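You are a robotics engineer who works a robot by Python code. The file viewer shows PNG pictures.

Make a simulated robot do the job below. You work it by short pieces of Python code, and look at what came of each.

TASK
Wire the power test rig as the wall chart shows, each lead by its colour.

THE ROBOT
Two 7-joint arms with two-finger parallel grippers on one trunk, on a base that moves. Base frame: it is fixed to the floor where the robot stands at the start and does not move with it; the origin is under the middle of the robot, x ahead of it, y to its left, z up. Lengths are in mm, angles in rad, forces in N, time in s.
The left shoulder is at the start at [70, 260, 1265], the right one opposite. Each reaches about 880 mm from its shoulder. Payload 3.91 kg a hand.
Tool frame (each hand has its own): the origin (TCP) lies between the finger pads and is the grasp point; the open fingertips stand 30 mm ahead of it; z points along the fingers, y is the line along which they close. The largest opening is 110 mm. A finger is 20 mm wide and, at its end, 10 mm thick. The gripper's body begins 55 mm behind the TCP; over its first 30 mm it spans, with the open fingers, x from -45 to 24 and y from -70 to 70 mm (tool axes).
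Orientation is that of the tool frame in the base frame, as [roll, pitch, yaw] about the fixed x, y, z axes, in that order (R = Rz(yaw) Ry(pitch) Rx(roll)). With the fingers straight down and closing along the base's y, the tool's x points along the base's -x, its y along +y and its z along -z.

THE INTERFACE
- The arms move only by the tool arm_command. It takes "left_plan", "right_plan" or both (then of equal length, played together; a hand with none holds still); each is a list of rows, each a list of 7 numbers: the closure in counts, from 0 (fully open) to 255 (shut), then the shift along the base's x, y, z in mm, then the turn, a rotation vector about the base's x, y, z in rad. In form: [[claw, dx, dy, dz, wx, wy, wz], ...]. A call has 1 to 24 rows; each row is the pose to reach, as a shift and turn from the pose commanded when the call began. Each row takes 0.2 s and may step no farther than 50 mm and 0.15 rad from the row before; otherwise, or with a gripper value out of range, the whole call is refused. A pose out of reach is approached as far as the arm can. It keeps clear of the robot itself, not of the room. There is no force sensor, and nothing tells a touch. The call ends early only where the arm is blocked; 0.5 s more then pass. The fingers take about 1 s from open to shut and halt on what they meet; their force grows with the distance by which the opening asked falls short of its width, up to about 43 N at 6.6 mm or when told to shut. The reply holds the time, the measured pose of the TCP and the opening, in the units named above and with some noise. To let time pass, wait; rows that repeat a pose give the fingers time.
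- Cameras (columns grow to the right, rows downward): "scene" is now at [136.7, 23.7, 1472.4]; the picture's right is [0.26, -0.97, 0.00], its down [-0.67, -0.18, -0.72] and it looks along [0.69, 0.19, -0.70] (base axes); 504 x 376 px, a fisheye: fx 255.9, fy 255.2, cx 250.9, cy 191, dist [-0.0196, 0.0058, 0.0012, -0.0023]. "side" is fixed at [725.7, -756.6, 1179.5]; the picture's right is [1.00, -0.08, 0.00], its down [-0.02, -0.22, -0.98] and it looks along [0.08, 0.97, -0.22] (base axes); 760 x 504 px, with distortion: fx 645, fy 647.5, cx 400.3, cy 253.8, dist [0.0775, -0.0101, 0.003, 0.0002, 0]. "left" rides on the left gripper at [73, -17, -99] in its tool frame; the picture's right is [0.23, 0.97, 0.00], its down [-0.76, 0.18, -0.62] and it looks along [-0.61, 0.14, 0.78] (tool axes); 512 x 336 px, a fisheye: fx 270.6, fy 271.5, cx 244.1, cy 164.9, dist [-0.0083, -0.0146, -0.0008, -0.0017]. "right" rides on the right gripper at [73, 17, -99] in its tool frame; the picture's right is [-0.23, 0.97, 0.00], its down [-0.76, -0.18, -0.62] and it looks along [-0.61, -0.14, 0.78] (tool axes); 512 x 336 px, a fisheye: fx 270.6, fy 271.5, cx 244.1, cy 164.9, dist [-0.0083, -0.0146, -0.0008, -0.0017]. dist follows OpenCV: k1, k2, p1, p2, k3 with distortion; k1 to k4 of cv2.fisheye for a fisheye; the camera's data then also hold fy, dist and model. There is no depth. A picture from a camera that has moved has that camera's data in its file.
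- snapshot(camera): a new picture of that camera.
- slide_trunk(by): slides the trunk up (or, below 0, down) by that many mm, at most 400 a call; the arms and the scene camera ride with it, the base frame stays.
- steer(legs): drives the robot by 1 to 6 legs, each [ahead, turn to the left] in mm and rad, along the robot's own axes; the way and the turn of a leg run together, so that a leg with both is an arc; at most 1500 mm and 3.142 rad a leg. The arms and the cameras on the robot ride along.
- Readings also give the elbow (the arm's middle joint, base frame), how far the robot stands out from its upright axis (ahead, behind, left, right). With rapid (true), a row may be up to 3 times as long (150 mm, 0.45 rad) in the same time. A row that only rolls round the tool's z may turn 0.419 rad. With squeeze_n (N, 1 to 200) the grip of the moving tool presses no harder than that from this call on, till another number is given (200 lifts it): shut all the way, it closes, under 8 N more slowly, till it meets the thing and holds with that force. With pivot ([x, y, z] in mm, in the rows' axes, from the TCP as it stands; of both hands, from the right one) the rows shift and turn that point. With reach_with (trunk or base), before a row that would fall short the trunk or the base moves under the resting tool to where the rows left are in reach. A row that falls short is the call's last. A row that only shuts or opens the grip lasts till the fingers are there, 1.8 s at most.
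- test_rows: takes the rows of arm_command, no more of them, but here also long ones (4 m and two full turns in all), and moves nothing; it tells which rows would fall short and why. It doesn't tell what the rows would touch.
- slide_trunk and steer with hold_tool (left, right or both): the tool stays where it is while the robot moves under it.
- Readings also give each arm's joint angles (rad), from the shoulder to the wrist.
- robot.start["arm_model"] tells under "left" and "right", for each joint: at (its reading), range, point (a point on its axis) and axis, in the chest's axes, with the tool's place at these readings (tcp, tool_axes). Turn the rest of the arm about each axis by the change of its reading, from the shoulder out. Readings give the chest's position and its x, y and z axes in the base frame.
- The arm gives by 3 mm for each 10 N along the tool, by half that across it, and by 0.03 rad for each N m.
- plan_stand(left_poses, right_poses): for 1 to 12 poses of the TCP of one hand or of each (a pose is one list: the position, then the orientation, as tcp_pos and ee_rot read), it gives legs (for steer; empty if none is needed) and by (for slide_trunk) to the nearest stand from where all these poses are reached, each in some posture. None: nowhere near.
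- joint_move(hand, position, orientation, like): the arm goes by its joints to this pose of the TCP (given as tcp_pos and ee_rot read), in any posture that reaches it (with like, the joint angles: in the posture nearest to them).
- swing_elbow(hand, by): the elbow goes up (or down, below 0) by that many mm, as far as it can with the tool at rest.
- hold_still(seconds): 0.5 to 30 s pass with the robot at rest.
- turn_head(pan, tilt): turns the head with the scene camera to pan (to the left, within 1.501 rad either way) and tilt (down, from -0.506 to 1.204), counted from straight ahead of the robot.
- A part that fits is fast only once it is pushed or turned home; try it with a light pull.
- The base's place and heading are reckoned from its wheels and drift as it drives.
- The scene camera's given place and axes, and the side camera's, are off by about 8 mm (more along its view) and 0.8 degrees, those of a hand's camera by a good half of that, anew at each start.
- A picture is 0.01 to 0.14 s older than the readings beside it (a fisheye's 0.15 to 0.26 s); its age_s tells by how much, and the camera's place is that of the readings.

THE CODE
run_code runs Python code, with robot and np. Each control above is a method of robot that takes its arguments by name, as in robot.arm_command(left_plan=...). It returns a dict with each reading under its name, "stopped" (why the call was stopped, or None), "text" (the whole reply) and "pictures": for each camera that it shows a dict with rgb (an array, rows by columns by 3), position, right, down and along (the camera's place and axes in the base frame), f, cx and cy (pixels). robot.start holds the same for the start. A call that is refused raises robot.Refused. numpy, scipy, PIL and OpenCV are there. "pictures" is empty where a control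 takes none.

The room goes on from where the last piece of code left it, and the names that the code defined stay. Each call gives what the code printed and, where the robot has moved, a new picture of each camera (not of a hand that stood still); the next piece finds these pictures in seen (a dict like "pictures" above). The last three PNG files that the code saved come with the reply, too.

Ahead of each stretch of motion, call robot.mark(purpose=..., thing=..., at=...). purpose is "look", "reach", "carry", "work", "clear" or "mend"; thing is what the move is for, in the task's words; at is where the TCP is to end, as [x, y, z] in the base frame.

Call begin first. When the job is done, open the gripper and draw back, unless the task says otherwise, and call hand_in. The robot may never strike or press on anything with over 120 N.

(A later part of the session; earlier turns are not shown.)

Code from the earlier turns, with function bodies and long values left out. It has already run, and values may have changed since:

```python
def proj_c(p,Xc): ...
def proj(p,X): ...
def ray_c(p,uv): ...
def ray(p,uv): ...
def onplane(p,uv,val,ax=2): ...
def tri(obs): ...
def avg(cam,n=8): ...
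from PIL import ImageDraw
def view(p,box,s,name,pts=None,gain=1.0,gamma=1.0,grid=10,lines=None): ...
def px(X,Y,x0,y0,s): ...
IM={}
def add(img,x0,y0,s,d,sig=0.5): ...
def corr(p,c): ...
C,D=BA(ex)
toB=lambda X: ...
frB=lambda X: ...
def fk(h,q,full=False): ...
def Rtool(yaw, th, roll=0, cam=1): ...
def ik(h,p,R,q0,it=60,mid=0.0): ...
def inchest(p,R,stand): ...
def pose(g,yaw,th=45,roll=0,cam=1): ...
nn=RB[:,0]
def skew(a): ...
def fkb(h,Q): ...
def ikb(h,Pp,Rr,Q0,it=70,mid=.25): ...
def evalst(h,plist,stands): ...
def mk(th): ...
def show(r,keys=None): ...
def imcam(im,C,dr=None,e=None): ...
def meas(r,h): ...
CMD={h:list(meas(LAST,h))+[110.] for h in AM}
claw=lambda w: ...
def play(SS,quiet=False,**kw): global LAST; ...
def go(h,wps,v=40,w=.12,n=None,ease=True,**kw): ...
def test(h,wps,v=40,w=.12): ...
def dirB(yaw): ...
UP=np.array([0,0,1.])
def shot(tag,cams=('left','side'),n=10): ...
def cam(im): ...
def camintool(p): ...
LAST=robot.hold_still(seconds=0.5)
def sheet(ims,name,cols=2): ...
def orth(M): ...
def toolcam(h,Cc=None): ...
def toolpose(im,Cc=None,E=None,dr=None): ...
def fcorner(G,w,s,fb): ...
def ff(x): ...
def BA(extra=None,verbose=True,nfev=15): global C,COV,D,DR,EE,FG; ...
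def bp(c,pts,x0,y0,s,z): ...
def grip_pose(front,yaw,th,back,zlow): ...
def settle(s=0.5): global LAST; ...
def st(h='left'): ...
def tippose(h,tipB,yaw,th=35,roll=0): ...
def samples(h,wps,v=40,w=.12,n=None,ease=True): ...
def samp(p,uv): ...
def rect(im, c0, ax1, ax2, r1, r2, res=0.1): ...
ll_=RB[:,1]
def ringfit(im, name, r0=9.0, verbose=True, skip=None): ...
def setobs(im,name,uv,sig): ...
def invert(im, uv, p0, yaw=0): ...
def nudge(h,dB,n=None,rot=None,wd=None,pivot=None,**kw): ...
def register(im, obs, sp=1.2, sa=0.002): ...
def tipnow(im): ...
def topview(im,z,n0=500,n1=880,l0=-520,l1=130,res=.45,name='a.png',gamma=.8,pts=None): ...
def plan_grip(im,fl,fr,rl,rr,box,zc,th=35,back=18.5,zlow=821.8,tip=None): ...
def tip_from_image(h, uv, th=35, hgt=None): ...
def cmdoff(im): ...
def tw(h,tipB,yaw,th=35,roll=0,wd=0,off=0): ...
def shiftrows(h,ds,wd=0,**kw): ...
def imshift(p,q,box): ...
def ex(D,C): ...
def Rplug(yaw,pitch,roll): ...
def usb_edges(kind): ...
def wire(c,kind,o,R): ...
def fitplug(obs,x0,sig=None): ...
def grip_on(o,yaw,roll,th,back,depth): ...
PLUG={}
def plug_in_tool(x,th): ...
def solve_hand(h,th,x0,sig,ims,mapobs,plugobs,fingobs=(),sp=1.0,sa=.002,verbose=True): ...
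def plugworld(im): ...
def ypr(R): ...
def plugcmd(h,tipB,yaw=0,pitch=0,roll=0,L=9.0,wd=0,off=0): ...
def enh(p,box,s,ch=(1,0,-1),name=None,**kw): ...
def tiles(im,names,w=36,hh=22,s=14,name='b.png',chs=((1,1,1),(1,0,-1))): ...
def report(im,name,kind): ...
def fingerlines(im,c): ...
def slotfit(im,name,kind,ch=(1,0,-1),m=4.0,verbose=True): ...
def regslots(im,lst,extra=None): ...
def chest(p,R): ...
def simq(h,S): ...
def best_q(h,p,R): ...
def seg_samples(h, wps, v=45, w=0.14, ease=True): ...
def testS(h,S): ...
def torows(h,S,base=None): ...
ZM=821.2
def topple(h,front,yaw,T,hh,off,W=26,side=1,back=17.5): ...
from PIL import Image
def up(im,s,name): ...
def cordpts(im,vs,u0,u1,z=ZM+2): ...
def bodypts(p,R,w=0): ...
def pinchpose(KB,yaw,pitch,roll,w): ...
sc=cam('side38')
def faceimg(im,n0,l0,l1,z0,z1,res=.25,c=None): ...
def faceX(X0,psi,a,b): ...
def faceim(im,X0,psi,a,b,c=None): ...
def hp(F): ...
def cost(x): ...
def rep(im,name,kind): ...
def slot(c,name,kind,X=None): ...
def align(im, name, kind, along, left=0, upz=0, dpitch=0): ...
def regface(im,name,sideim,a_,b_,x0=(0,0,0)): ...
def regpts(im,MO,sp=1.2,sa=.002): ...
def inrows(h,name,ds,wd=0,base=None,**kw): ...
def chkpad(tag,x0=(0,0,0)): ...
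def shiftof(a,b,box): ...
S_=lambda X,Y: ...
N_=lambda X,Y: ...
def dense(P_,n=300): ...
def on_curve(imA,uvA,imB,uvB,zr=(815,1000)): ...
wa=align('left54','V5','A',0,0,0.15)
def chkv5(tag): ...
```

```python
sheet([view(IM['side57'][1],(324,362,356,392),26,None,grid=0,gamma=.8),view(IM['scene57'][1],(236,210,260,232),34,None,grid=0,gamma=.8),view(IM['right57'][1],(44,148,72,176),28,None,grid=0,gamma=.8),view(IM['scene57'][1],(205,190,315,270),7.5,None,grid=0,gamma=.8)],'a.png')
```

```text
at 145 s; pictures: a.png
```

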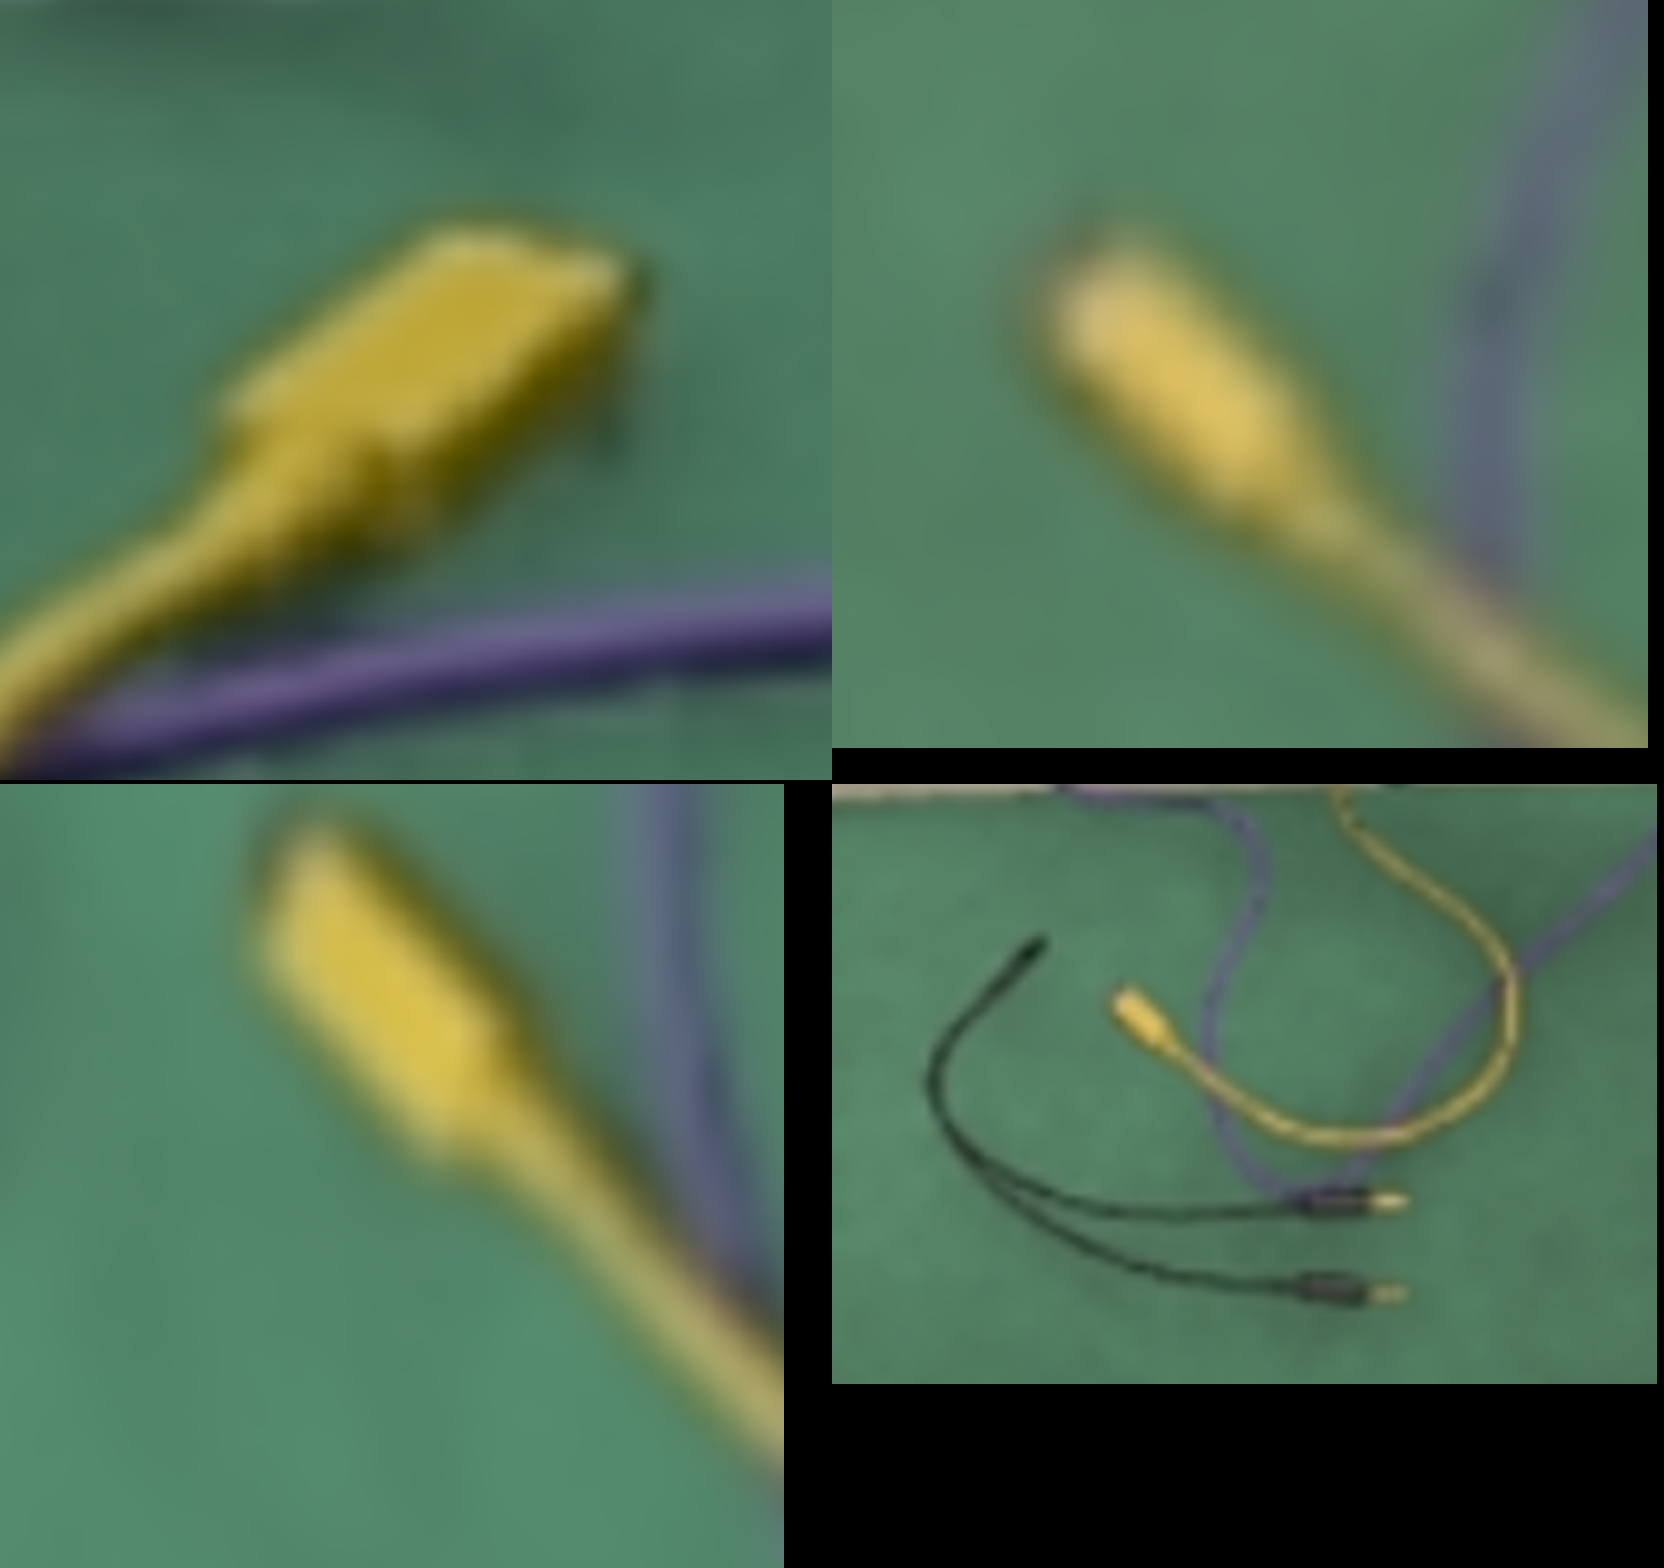

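```python
B1=(324,362,26); B2=(44,148,28)
obs=[('side57',B1,(0,5.9,3.4),(445,225),.5),('side57',B1,(0,-5.9,3.4),(632,268),.5),('side57',B1,(-25,5.9,3.4),(215,405),.5),('side57',B1,(-25,-5.9,3.4),(400,455),.5),('side57',B1,(-25,-5.9,-3.4),(400,570),.7),('side57',B1,(-35.5,0,0),(225,560),.7),
('right57',B2,(0,-5.9,3.4),(320,830-784),1),('right57',B2,(0,5.9,3.4),(250,945-784),1),('right57',B2,(-25,-5.9,3.4),(500,1040-784),1),('right57',B2,(-25,5.9,3.4),(435,1160-784),1),('scene57',(236,210,34),(-12.5,0,1),(1195-832,392),1)]
xC=fitplug(obs,[695,-185,ZM+3.8,45,0,0],sig=[50,50,.6,30,4,15])
oC=frB(xC[:3]); pg,Rg=grip_on(oC,xC[3],0,35,19.5,2.4)
p,R,_=CMD['left']; p=p+1.2*nn
wyc=[(p-35*R[:,2],R,25),(frB([750,-250,915]),Rtool(22,35),24),(pg+frB([0,0,25]),Rg,23)]
test('left',wyc+[(pg,Rg,23)],40,.13); print(np.array([np.round(q[0],2) for q in simq('left',samples('left',wyc+[(pg,Rg,23)],40,.13))]))
print(robot.start['arm_model']['left']['range'])
B=bodypts(pg,Rg,23); print(B[:12].round())
```

```text
plug [ 704.8  -188.14  824.85   39.67    0.81    2.81] +- [0.73 1.49 0.56 1.69 1.39 3.46] 
 res [-0.2 -0.2  0.4 -0.1 -0.4 -0.2  0.7 -0.5  0.3  0.1 -1.   0.3  0.4 -0.   0.8  0.3  0.5 -0.1  0.7  0.1 -1.3 -0.3]
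10 every row is in reach
[[ 1.11 -0.02 -1.64  0.99 -0.91 -0.91 -0.58]
 [ 1.09  0.01 -1.58  1.09 -1.01 -0.99 -0.51]
 [ 1.04  0.01 -1.49  1.13 -1.14 -1.1  -0.39]
 [ 0.96 -0.02 -1.34  1.12 -1.32 -1.25 -0.22]
 [ 0.77 -0.06 -0.98  1.12 -1.47 -1.59 -0.23]
 [ 0.58 -0.07 -0.75  1.27 -1.29 -1.84 -0.47]
 [ 0.48 -0.05 -0.74  1.38 -1.1  -1.94 -0.54]
 [ 0.44 -0.01 -0.8   1.41 -0.97 -1.95 -0.54]
 [ 0.46  0.01 -0.89  1.36 -0.9  -1.88 -0.52]
 [ 0.49  0.03 -0.95  1.32 -0.85 -1.83 -0.51]]
[[-1.15192, 2.96706], [-0.40143, 2.56563], [-2.56563, 2.56563], [0.03491, 2.51327], [-1.46608, 1.46608], [-2.00713, 2.00713], [-3.00197, 3.00197]]
[[ 586. -196.  871.]
 [ 572. -207.  896.]
 [ 675. -304.  871.]
 [ 662. -315.  896.]
 [ 629. -160.  911.]
 [ 616. -171.  935.]
 [ 719. -268.  911.]
 [ 705. -279.  935.]
 [ 676. -184.  822.]
 [ 704. -217.  822.]
 [ 689. -173.  833.]
 [ 716. -207.  833.]]
at 145 s; pictures: scene, side
```

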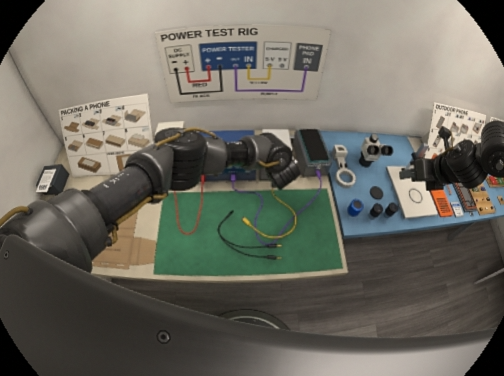

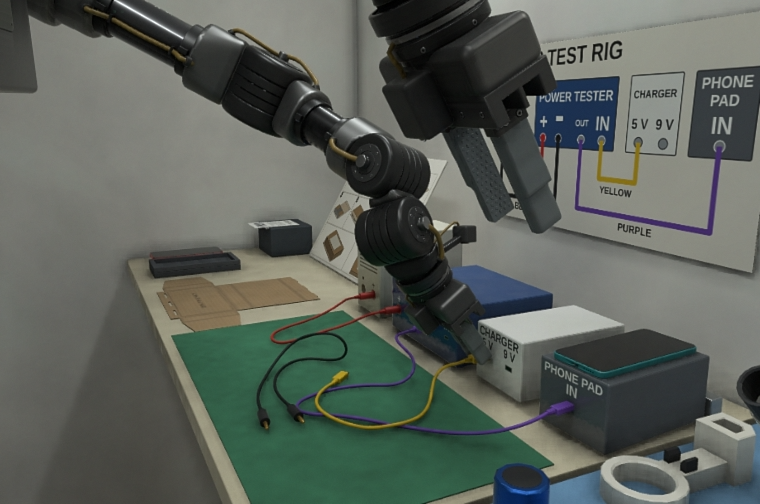

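```python
robot.mark(purpose='clear',thing='yellow lead, big plug',at=wyc[0][0].round(0).tolist())
play({'left':[(p,R,0),(p,R,25)]})
wyc=[(p-35*R[:,2],R,25),(frB([745,-245,915]),Rtool(18,35),23),(pg+frB([0,0,22]),Rg,21)]
robot.mark(purpose='reach',thing='yellow lead, small plug',at=pg.round(0).tolist())
go('left',wyc,v=35,w=.11); settle(); st('left'); print('elbow',toB(np.array(LAST['left_elbow'])) if 'left_elbow' in LAST else [k for k in LAST if 'elbow' in k])
shot('58'); c=cam('left58')
sheet([view(IM['left58'][1],(205,70,305,170),9,None,grid=0,gamma=.9),view(IM['side58'][1],(456,342,502,374),18,None,grid=0,gain=1.3,gamma=.8,lines=wire(sc,'A',D['V5']-.5*nn,Rplug(0,0,0)))],'a.png')
```

```text
left t 145.6 tcpB [ 837.56 -293.31  885.5 ] err [-2.4 -0.   0.1] deg [ 0.04  0.1  -0.19] w 24.3 q [1.101, -0.052, -1.712, 0.88, -0.82, -0.826, -0.635] chest z 1378.4
left t 148.3 tcpB [ 681.89 -207.64  873.5 ] err [-1.14 -1.44 -0.45] deg [-0.08  0.14  0.03] w 21.8 q [1.22, -0.258, -2.241, 1.22, -1.456, -0.48, 1.072] chest z 1381.9
left tcpB [ 681.93 -207.55  873.7 ] err [-1.1  -1.35 -0.25] deg [-0.08  0.14  0.03] w 21.8 q [1.22, -0.257, -2.241, 1.22, -1.456, -0.48, 1.072]
elbow [ 623.63 -136.56 1240.6 ]
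at 149 s; pictures: scene, left, side, a.png
```

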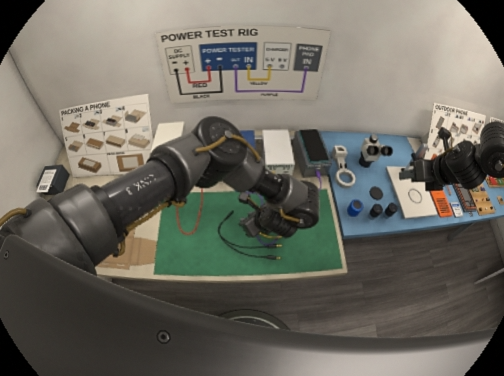

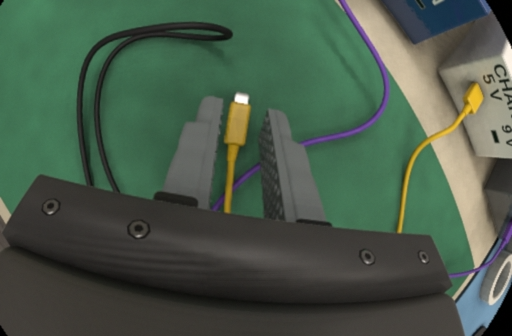

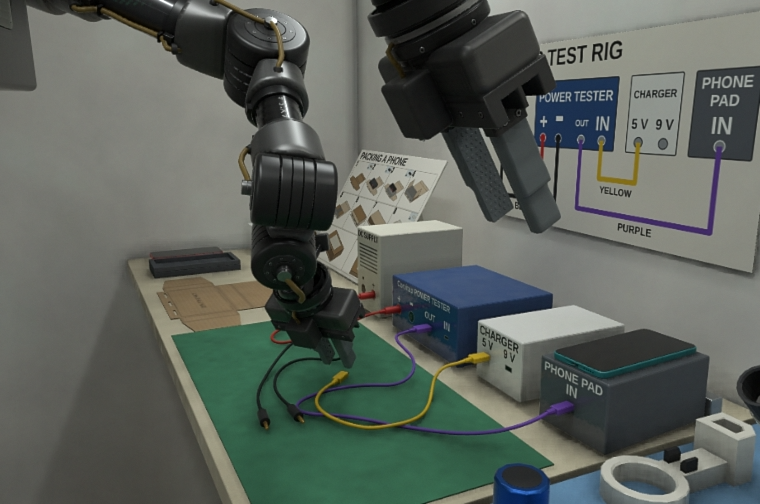

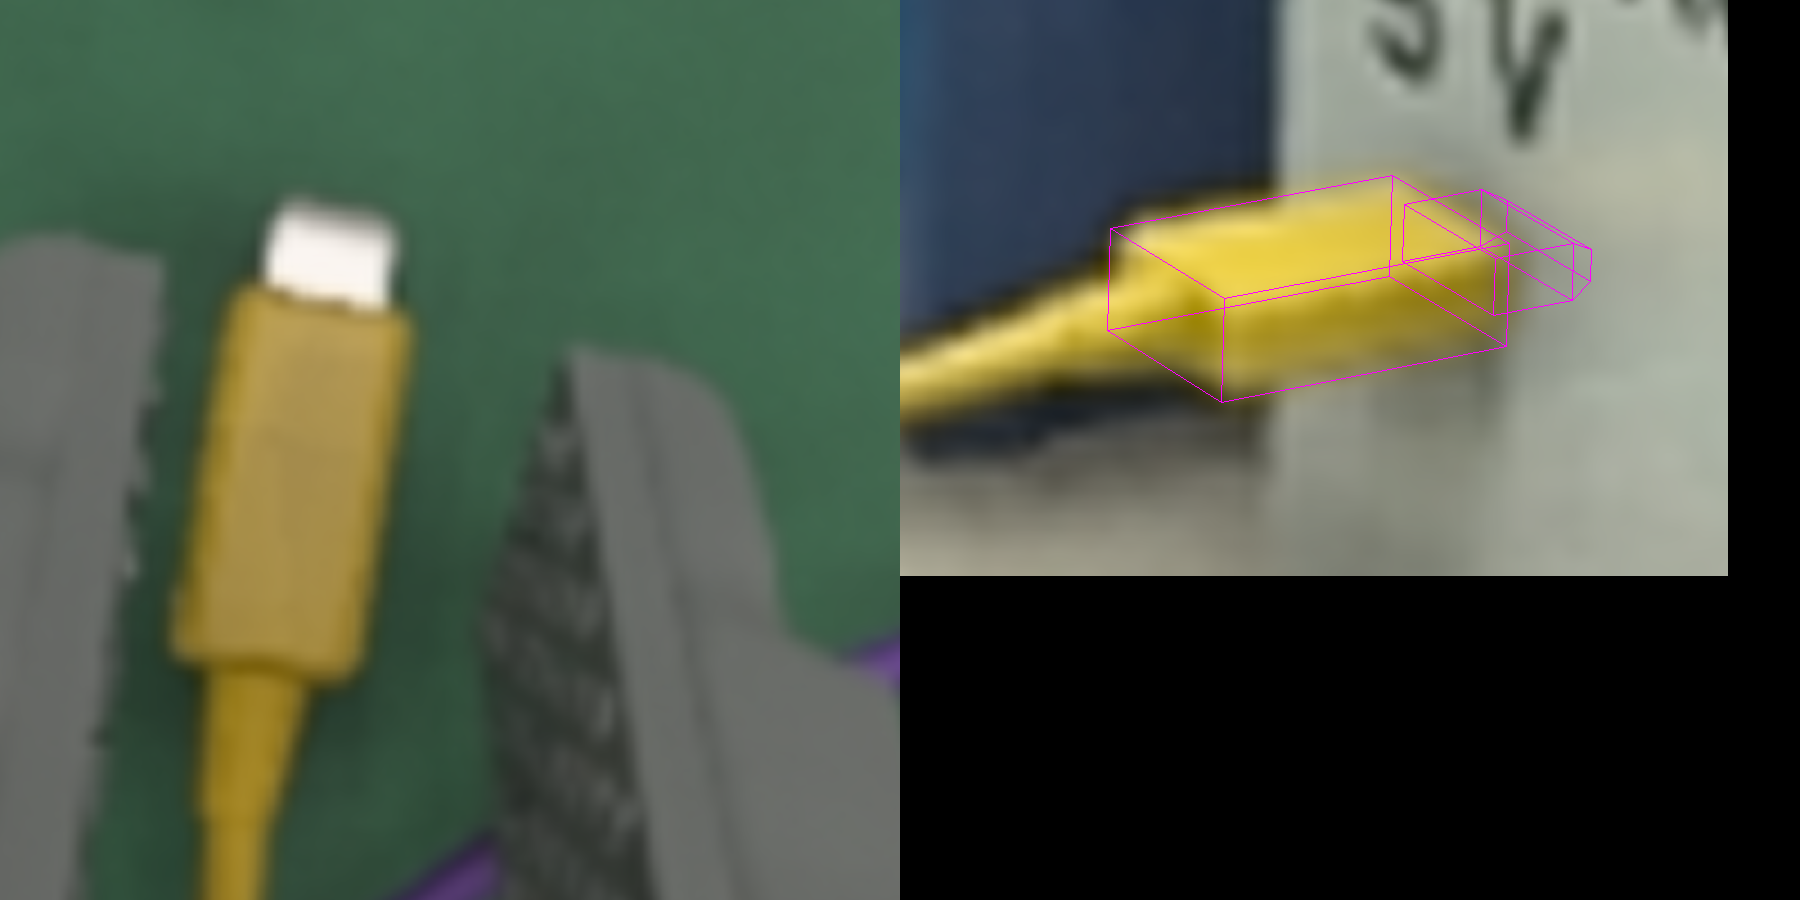

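```python
BL=(205,70,9)
obsL=[('left58',BL,P_,q,.5) for P_,q in [((0,6,3.4),(234,280)),((0,-6,3.4),(417,317)),((-25,-6,3.3),(357,690)),((-25,6,0),(166,660)),((7,3.85,.6),(283,194)),((7,-3.85,.6),(398,217))]]
xC2=fitplug(obsL+obs[:6],xC,sig=[50,50,.5,30,2,10])
xC3=fitplug(obsL,np.r_[xC[:2],ZM+3.7,xC[3],0,0],sig=[50,50,.2,30,1,2])
t,R=toolpose('left58'); off=CMD['left'][0]-t; print('off',toB(off),'reading-true',toB(IM['left58'][1]['tcp'][0]-t))
oC=frB(np.r_[xC3[:2],ZM+3.7]); pg,Rg=grip_on(oC,xC3[3],0,35,19.5,2.5); pg=pg+off; print(toB(pg-CMD['left'][0]))
r=test('left',[(pg,Rg,21)])
go('left',[(pg+frB([0,0,9]),Rg,21.5),(pg,Rg,21.5)],n=4)
r=play({'left':[(pg,Rg,0)]})
shot('59'); c=cam('left59')
PLUG['left']=dict(x=np.array([28.3,0,-27.0,0,0,0.]),th=35); o_,R_=plugworld('left59'); print(toB(o_),ypr(R_))
sheet([view(IM['left59'][1],(215,75,285,165),10,None,grid=0,gamma=.9,lines=wire(c,'C',o_,R_)),view(IM['side59'][1],(318,356,362,394),24,None,grid=0,gain=1.3,gamma=.8,lines=wire(sc,'C',o_,R_)+fingerlines('left59',sc))],'a.png')
```

```text
plug [ 703.86 -190.23  825.64   40.56    0.46    2.43] +- [0.21 0.2  0.45 0.72 1.1  2.97] 
 res [ 1.5  0.8 -0.6  0.2 -1.3 -1.9  1.2 -2.   0.3  0.7 -1.1  0.5 -0.5  0.1  0.3  0.  -0.2 -0.   1.1 -0.4  0.6  0.1 -0.6  0.4]
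plug [ 704.02 -190.27  824.96   40.76    0.07    0.07] +- [0.21 0.21 0.21 0.86 0.99 1.94] 
 res [ 1.3  1.  -0.7 -0.  -1.  -2.3  1.8 -2.1  0.3  1.1 -1.   0.6]
off [ 1.69  2.63 -0.77] reading-true [ 0.59  1.28 -1.02]
[  1.26   0.08 -22.82]
1 every row is in reach
left t 149.9 tcpB [ 682.16 -206.99  853.  ] err [-2.13 -0.87  1.87] deg [ 0.06  0.12 -0.08] w 21.8 q [1.171, -0.272, -2.269, 1.117, -1.407, -0.482, 1.019] chest z 1381.9
left t 150.7 tcpB [ 682.19 -207.44  853.2 ] err [-2.1  -1.32  2.07] deg [ 0.06  0.12 -0.14] w 11.3 q [1.171, -0.272, -2.267, 1.117, -1.407, -0.48, 1.018] chest z 1381.9
[ 705.53 -190.04  825.38] [40.59 -0.02  0.14]
at 151 s; pictures: scene, left, side
```

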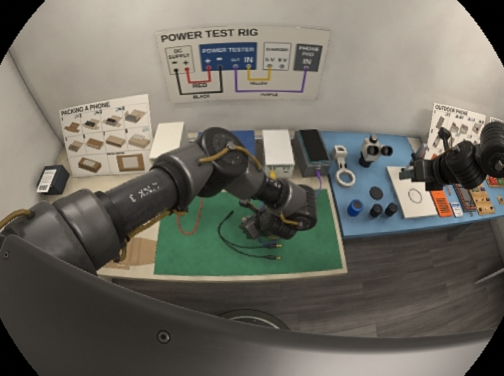

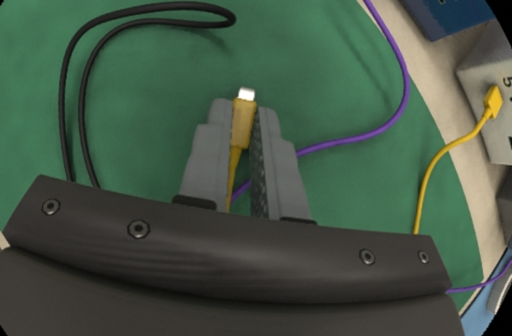

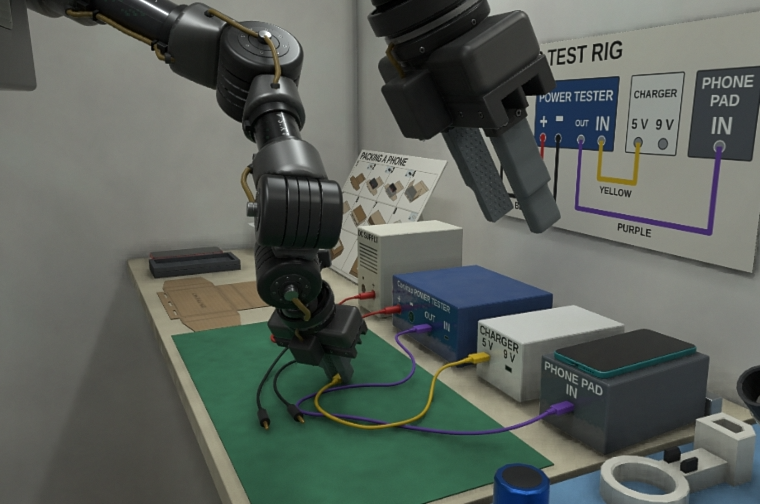

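```python
sheet([view(IM['left59'][1],(215,75,285,165),10,None,grid=0,gamma=.9,lines=wire(c,'C',o_,R_)),view(IM['side59'][1],(318,356,362,394),24,None,grid=0,gain=1.3,gamma=.8,lines=wire(sc,'C',o_,R_)+fingerlines('left59',sc))],'e.png')
tinB=toB(D['TIN'])
wt=[(CMD['left'][0]+frB([3,-1,26]),Rtool(38,35),0),(frB([745,-212,900]),Rtool(15,35),0),plugcmd('left',tinB+[-7,0,0],L=7,off=frB([1,0.7,-.5]))]
r=test('left',wt,30,.1)
if 'every row' in r['text']:
    robot.mark(purpose='carry',thing='yellow lead, small plug to tester IN',at=wt[-1][0].round(0).tolist())
    go('left',wt,v=30,w=.1); settle(); st('left')
    shot('60'); im='left60'
    obs60=regslots(im,[('TIN','C',(1,0,-1),.2),('V9','A',(1,1,1),.3)])
    o_,R_,d=rep(im,'TIN','C'); c=cam(im)
    sheet([view(IM[im][1],(215,55,285,160),9,None,grid=0,gamma=.8),view(IM[im][1],(215,55,285,160),9,None,grid=0,gamma=.8,lines=wire(c,'C',o_,R_)+slot(c,'TIN','C'))],'f.png')
    sheet([view(IM['side60'][1],(408,324,456,354),26,None,grid=0,gain=1.5,gamma=.8),view(IM['side60'][1],(408,324,456,354),26,None,grid=0,gain=1.5,gamma=.8,lines=wire(sc,'C',o_,R_)+slot(sc,'TIN','C')+fingerlines(im,sc))],'g.png',1)
```

```text
10 every row is in reach
left t 153.2 tcpB [ 814.68 -206.2   886.9 ] err [-0.89  0.34  1.17] deg [-0.03 -0.12  0.07] w 11.3 q [1.321, 0.07, -2.197, 1.307, -0.853, -0.698, -0.059] chest z 1380.0
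left tcpB [ 814.74 -205.8   886.8 ] err [-0.83  0.74  1.07] deg [-0.03 -0.12  0.07] w 11.3 q [1.321, 0.07, -2.199, 1.307, -0.853, -0.7, -0.059]
left60 reg [-1.15  0.22  0.28] [-0.01 -0.05  0.05] res [[-0.01, -0.04], [-0.05, 0.12]]
  left60 TIN d [0.   0.04] blur 1.41 amp 22.3 rms 1.00
  left60 V9 d [ 0.05 -0.12] blur 0.81 amp -263.6 rms 10.05
left60 reg [-1.14  0.22  0.28] [-0.01 -0.05  0.05] res [[-0.01, -0.04], [-0.05, 0.12]]
nose - socket (along, left, up) [-6.76  0.38  0.42] ypr [-0.11  0.08  0.05]
at 154 s; pictures: scene, left, side, f.png, g.png
```

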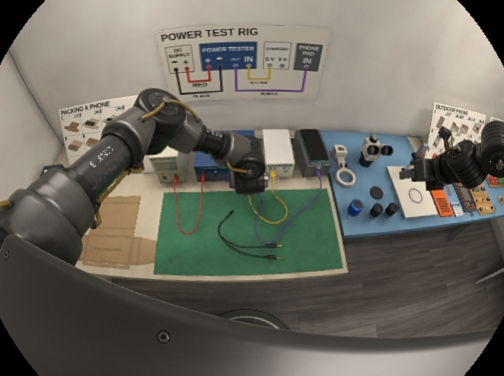

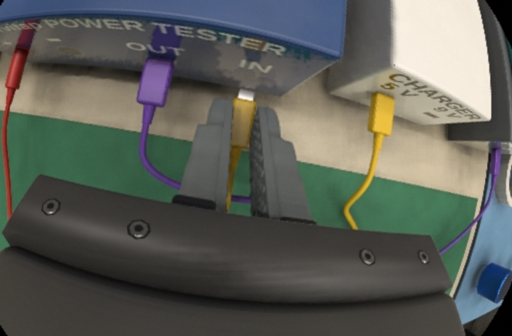

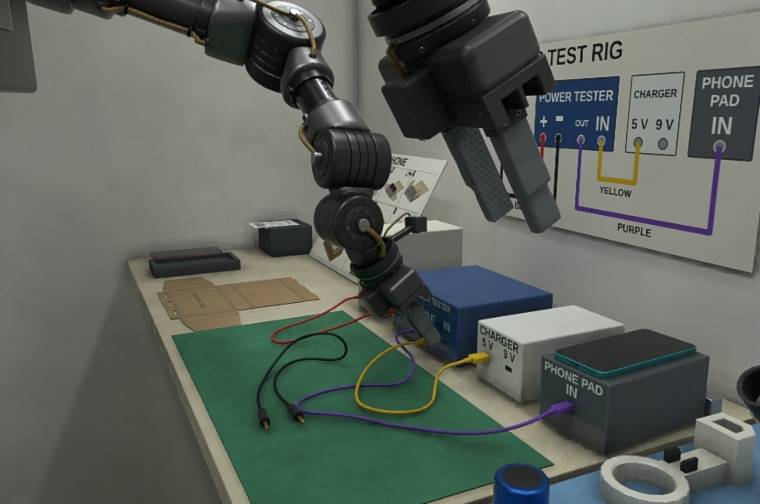

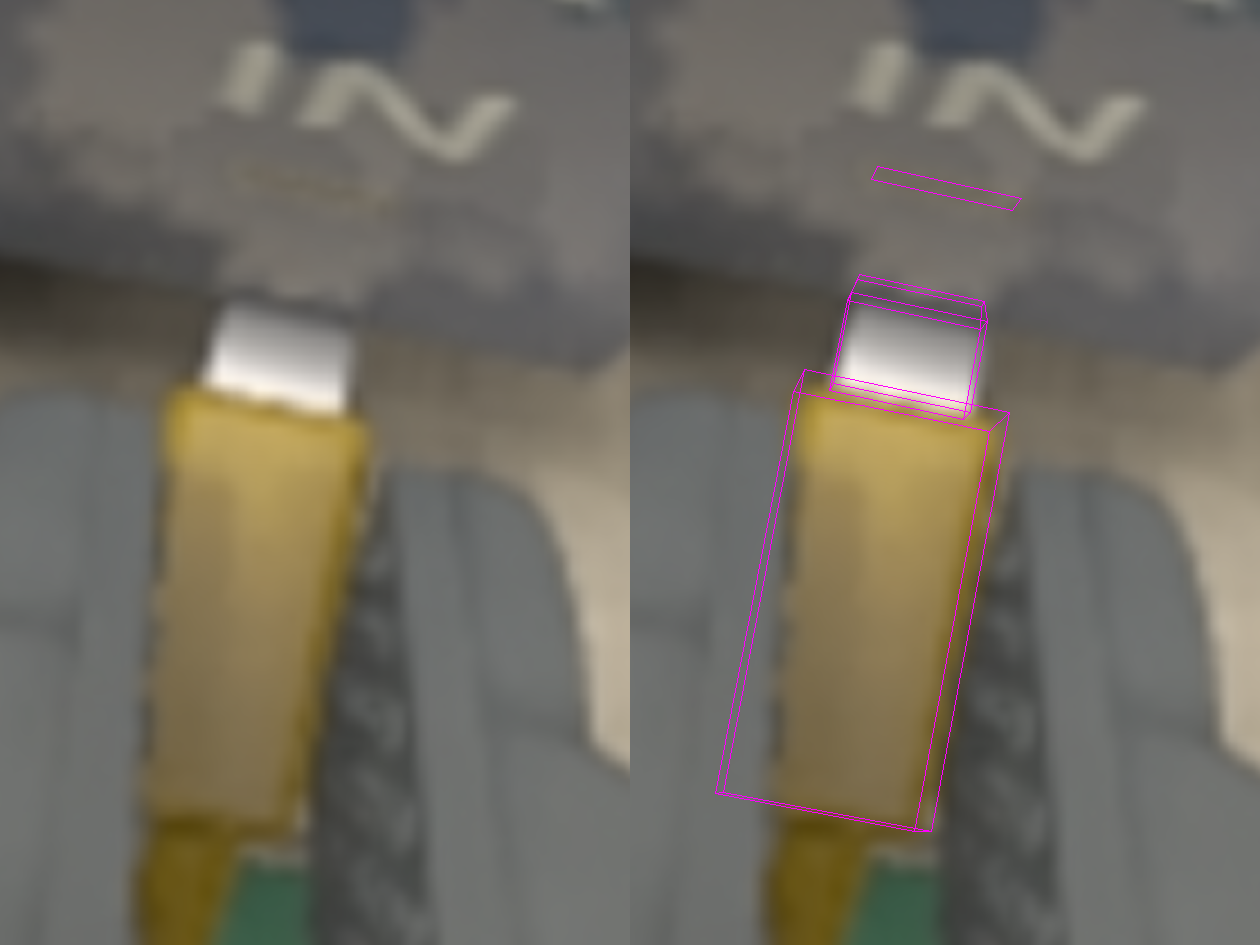

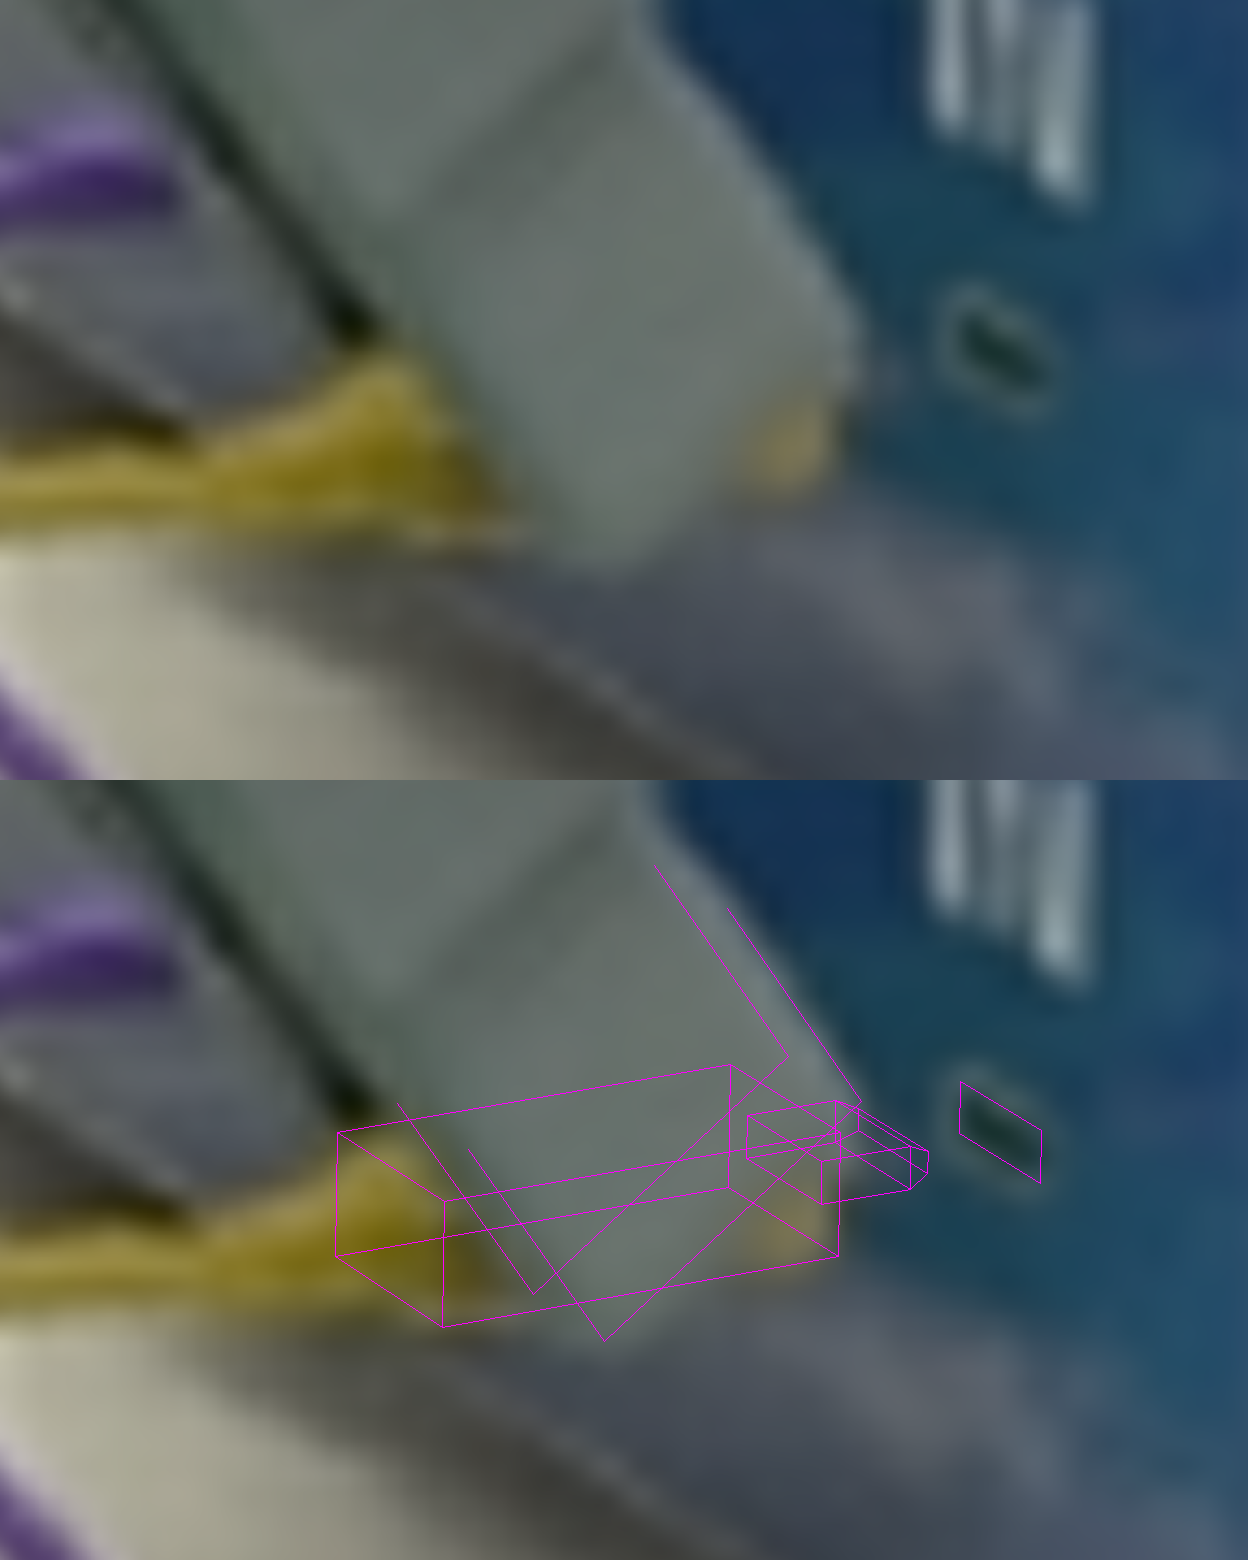

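```python
aT=np.arange(85,-20,-.25); bT=np.arange(45,9,-.25)
TXT_T=[D['TIN']+a*ll_+b*UP for a,b in((75,36),(-5,36),(35,36),(0,17),(50,17))]
c2=regface('left60','TIN','side58',aT,bT)
ims=[]
for F in (faceim('side58',D['TIN'],0,np.arange(95,-25,-.125),np.arange(50,-8,-.125)),faceim('left60',D['TIN'],0,np.arange(95,-25,-.125),np.arange(50,-8,-.125),c2)):
    I=Image.fromarray(np.clip(F*1.4,0,255).astype(np.uint8)); d=ImageDraw.Draw(I)
    for z in (0,11,23,31,41): d.line([0,(50-z)*8,960,(50-z)*8],fill=(255,0,255))
    for y in (-9,0,9,50): d.line([(95-y)*8,0,(95-y)*8,500],fill=(255,0,255))
    ims.append(I)
sheet(ims,'a.png',1)
sheet([view(IM['left59'][1],(224,80,264,156),12,None,grid=0,gamma=.8),view(IM['left60'][1],(224,80,264,156),12,None,grid=0,gamma=.8),view(IM['side59'][1],(322,362,358,392),24,None,grid=0,gain=1.4,gamma=.8)],'b.png',3)
print(slotfit('side58','TIN','C',(1,1,1),m=2.0),proj(sc,D['TIN']))
```

```text
face reg [-0.79  0.68  0.48] -0.6879252101018125
  side58 TIN d [0.37 0.33] blur 0.00 amp -41.2 rms 13.09
[446.37 337.38] [[446.   337.05]]
at 154 s; pictures: a.png
```

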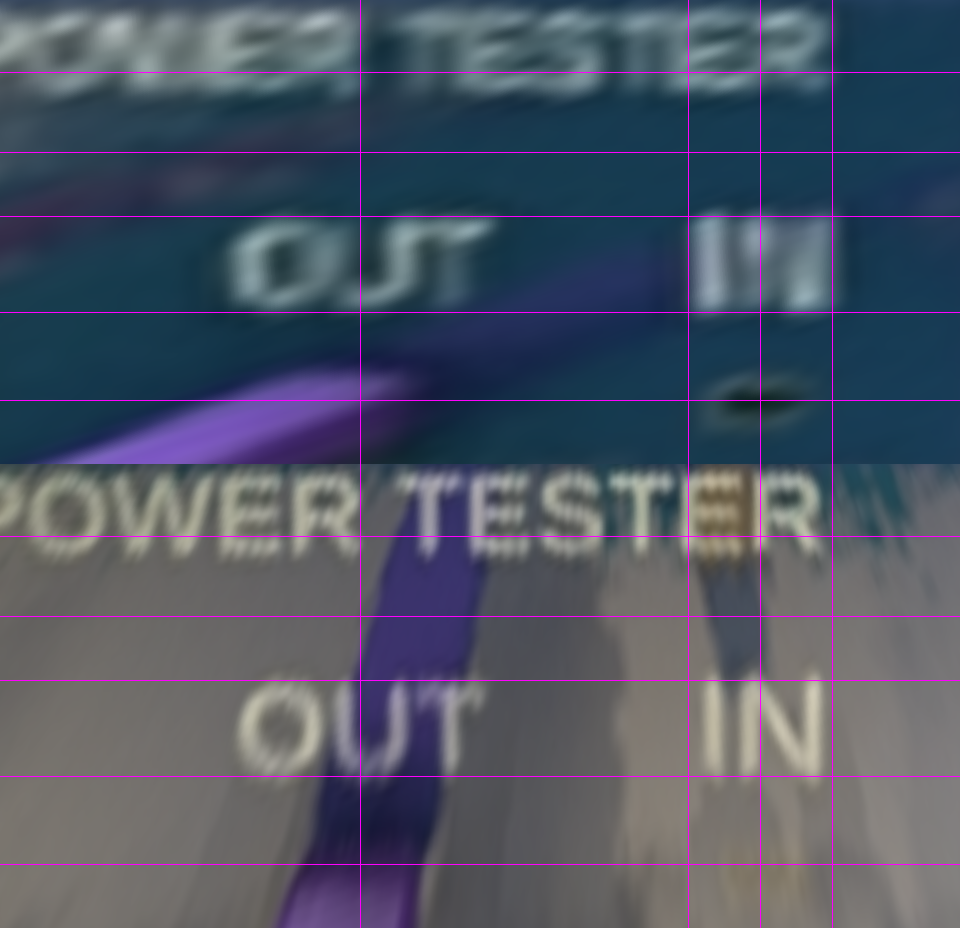

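```python
import time
sheet([view(IM['left59'][1],(224,80,264,156),12,None,grid=0,gamma=.8),view(IM['left60'][1],(224,80,264,156),12,None,grid=0,gamma=.8),view(IM['side59'][1],(326,362,354,392),22,None,grid=0,gain=1.4,gamma=.8)],'h.png',3); time.sleep(.3)
```

```text
at 154 s; pictures: h.png
```

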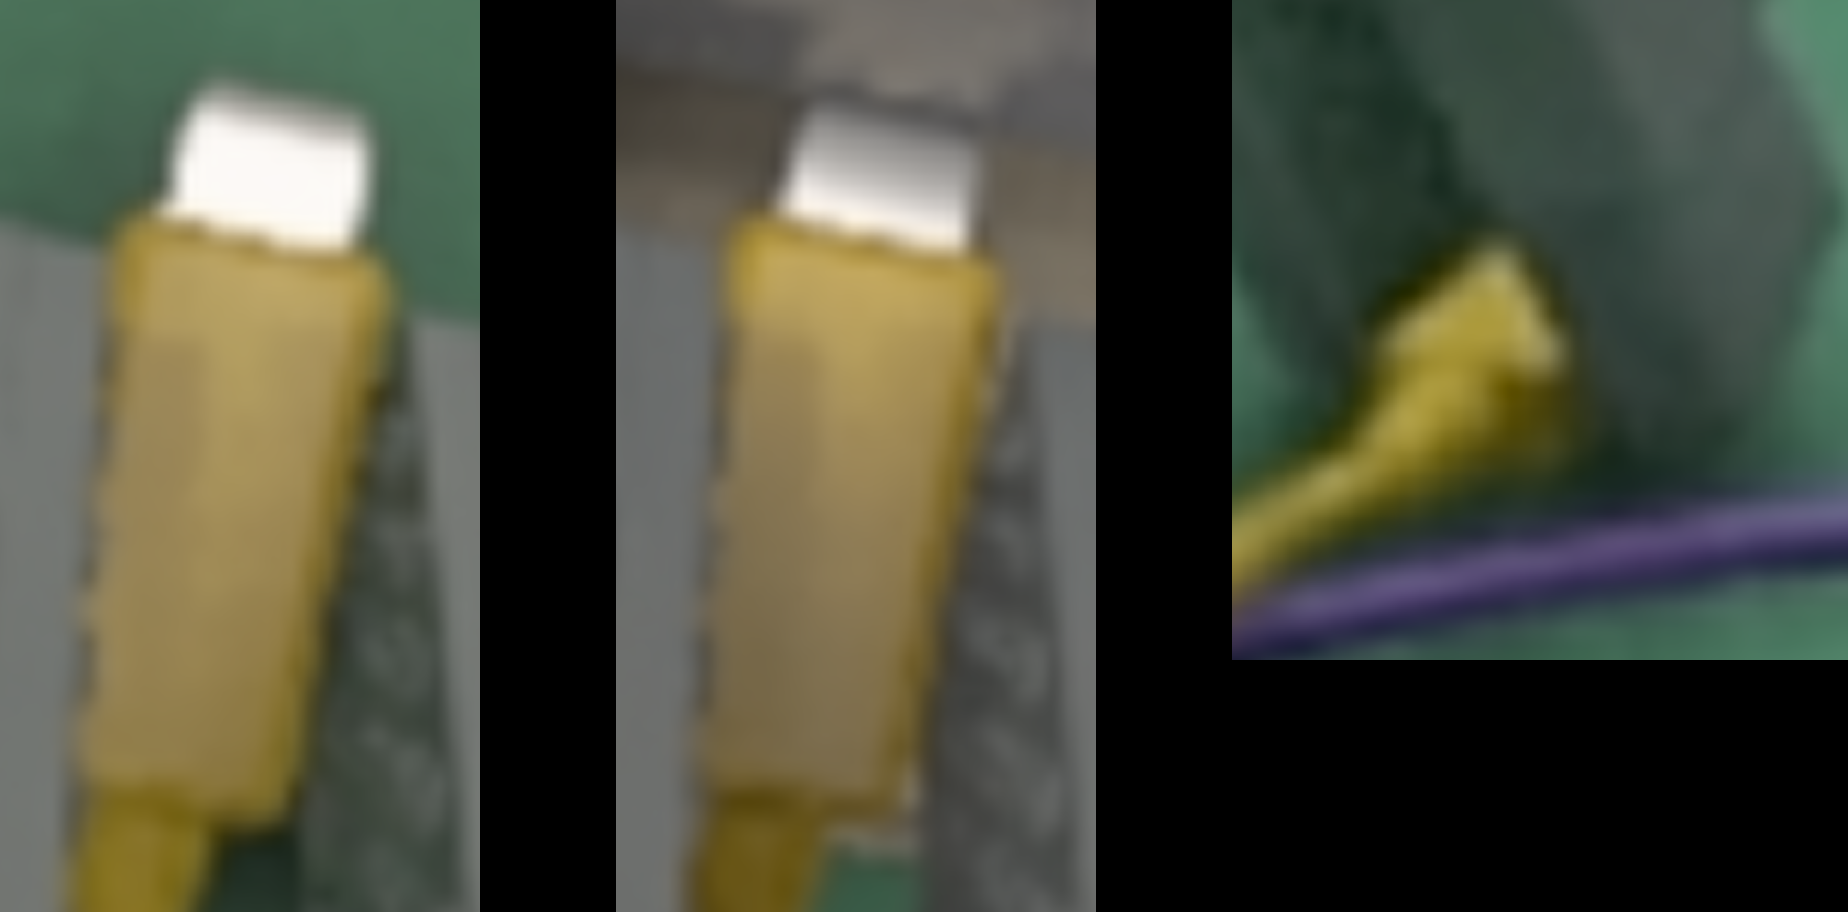

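```python
Bh=(224,80,12); PO=[]
for im in ('left59','left60'):
    PO+=[(im,P_,px(*q,*Bh),.6) for P_,q in [((0,6,3.4),(116,208)),((0,-6,3.4),(392,260)),((7,3.85,.6),(205,80)),((7,-3.85,.6),(372,110)),((-25,-6,3.3),(283,830))]]
PO+=[('side59',P_,px(*q,326,362,22),.7) for P_,q in [((-25,5.9,3.4),(135,345)),((-25,-5.9,3.4),(335,372)),((-35.5,0,0),(150,470))]]
PO+=[('side60',P_,px(*q,408,324,26)-[.2,.2],.5) for P_,q in [((-35.5,0,0),(205,490)),((-25,5.8,3.3),(325,370)),((-25,-5.8,-3.3),(445,545)),((0,-5.8,-3.3),(822,485)),((7,-3.85,0),(905,380))]]
MO=[('left60',X,proj(c2,X)[0],.3) for X in TXT_T]+[('left60',n_,u,.3) for n_,(u,s_) in obs60.items()]
solve_hand('left',35,[28,0,-27,0,0,0],[5,.3,3,.7,1.5,2],['left59','left60'],MO,PO,[])
o59,R59=plugworld('left59'); print('on mat',toB(o59)[2]-ZM,ypr(R59))
im='left60'; o_,R_,d=rep(im,'TIN','C'); c=cam(im); t,R=toolpose(im); print('cmd-true',toB(CMD['left'][0]-t),'reading-true',toB(IM[im][1]['tcp'][0]-t))
sheet([view(IM[im][1],(215,60,285,160),8,None,grid=0,gamma=.8,lines=wire(c,'C',o_,R_)+slot(c,'TIN','C')),view(IM['side60'][1],(408,324,456,354),24,None,grid=0,gain=1.5,gamma=.8,lines=wire(sc,'C',o_,R_)+slot(sc,'TIN','C')+fingerlines(im,sc))],'i.png'); time.sleep(.3)
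```

```text
in hand [ 27.57  -0.03 -26.23  -0.29   0.82  -1.82] +- [0.13 0.13 0.43 0.39 0.86 1.9 ] 
 res [-0.1  0.   0.6  0.3  0.1  0.1  0.6  0.4  0.2  0.2 -2.  -2.5 -0.1 -0.3  1.1  0.   0.2  0.6 -1.  -0.2 -0.7  0.6  0.1 -0.6  1.1  0.   0.2  0.6 -1.
 -0.2 -0.7  0.6  0.1 -0.6  0.6 -0.3 -1.3 -0.4 -0.1  0.2  0.7 -0.   0.6  0.  -0.8  0.1  0.7 -1.2  1.4  0.1]
  left59 [-0.27  0.1  -0.04] [-0. -0. -0.]
  left60 [-0.66  0.59  0.69] [ 0.02 -0.08 -0.05]
on mat 4.9649511173948895 [40.3   0.79 -1.67]
nose - socket (along, left, up) [-7.72 -0.12  0.97] ypr [-0.31  0.91 -1.72]
cmd-true [ 1.03  0.79 -0.54] reading-true [0.2  1.54 0.52]
at 154 s; pictures: none, as the robot has not moved
```

```python
solve_hand('left',35,[28,0,-26.3,0,0,0],[5,.3,1,.5,.6,.6],['left59','left60'],MO,PO,[],verbose=False); print(PLUG['left'])
rep('left60','TIN','C')
wa=align('left60','TIN','C',-2.3,0,0.2); print(toB(wa[0]-CMD['left'][0]))
go('left',[wa],n=2); settle(); st('left'); shot('61')
def chktin(tag,name='j.png'):
    im='left'+tag; EE[im]=np.zeros(6); c2=regface(im,'TIN','side58',aT,bT)
    regpts(im,[(im,X,proj(c2,X)[0],.3) for X in TXT_T]+[(im,'V9',slotfit(im,'V9','A',(1,1,1),m=2.5,verbose=False),.3)])
    o_,R_,d=rep(im,'TIN','C'); c=cam(im); t,R=toolpose(im); print('cmd-true',toB(CMD['left'][0]-t),'reading-true',toB(IM[im][1]['tcp'][0]-t))
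    sheet([view(IM[im][1],(222,64,272,110),16,None,grid=0,gamma=.8),view(IM[im][1],(222,64,272,110),16,None,grid=0,gamma=.8,lines=wire(c,'C',o_,R_)+slot(c,'TIN','C')),view(IM['side'+tag][1],(416,324,456,352),20,None,grid=0,gain=1.5,gamma=.8),view(IM['side'+tag][1],(416,324,456,352),20,None,grid=0,gain=1.5,gamma=.8,lines=wire(sc,'C',o_,R_)+slot(sc,'TIN','C')+fingerlines(im,sc))],name)
chktin('61')
```

```text
{'x': array([ 27.58,   0.02, -26.32,  -0.25,   0.39,  -0.24]), 'th': 35, 'sig': array([0.13, 0.12, 0.36, 0.36, 0.56, 0.62])}
nose - socket (along, left, up) [-7.71 -0.07  0.82] ypr [-0.26  0.49 -0.14]
[ 5.63 -0.16 -0.33]
left t 154.4 tcpB [ 820.15 -207.9   885.4 ] err [-1.06 -1.2  -0.  ] deg [-0.31 -0.04 -0.24] w 11.3 q [1.321, 0.068, -2.199, 1.281, -0.84, -0.672, -0.082] chest z 1380.0
left tcpB [ 820.05 -207.86  885.5 ] err [-1.15 -1.16  0.1 ] deg [-0.31 -0.04 -0.24] w 11.3 q [1.321, 0.068, -2.199, 1.281, -0.84, -0.674, -0.082]
face reg [ 0.65  1.2  -0.24] -0.6477817516761651
left61 reg [ 0.72  1.12 -0.11] [-0.02 -0.06  0.02] res [[-0.09, 0.06], [0.11, -0.06], [-0.03, -0.01], [0.11, -0.05], [-0.0, 0.01], [-0.2, 0.13]]
nose - socket (along, left, up) [-2.19 -0.74 -0.76] ypr [-0.23  0.04 -0.27]
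cmd-true [0.94 1.26 0.45] reading-true [-0.21  0.1   0.54]
at 155 s; pictures: scene, left, side, j.png
```

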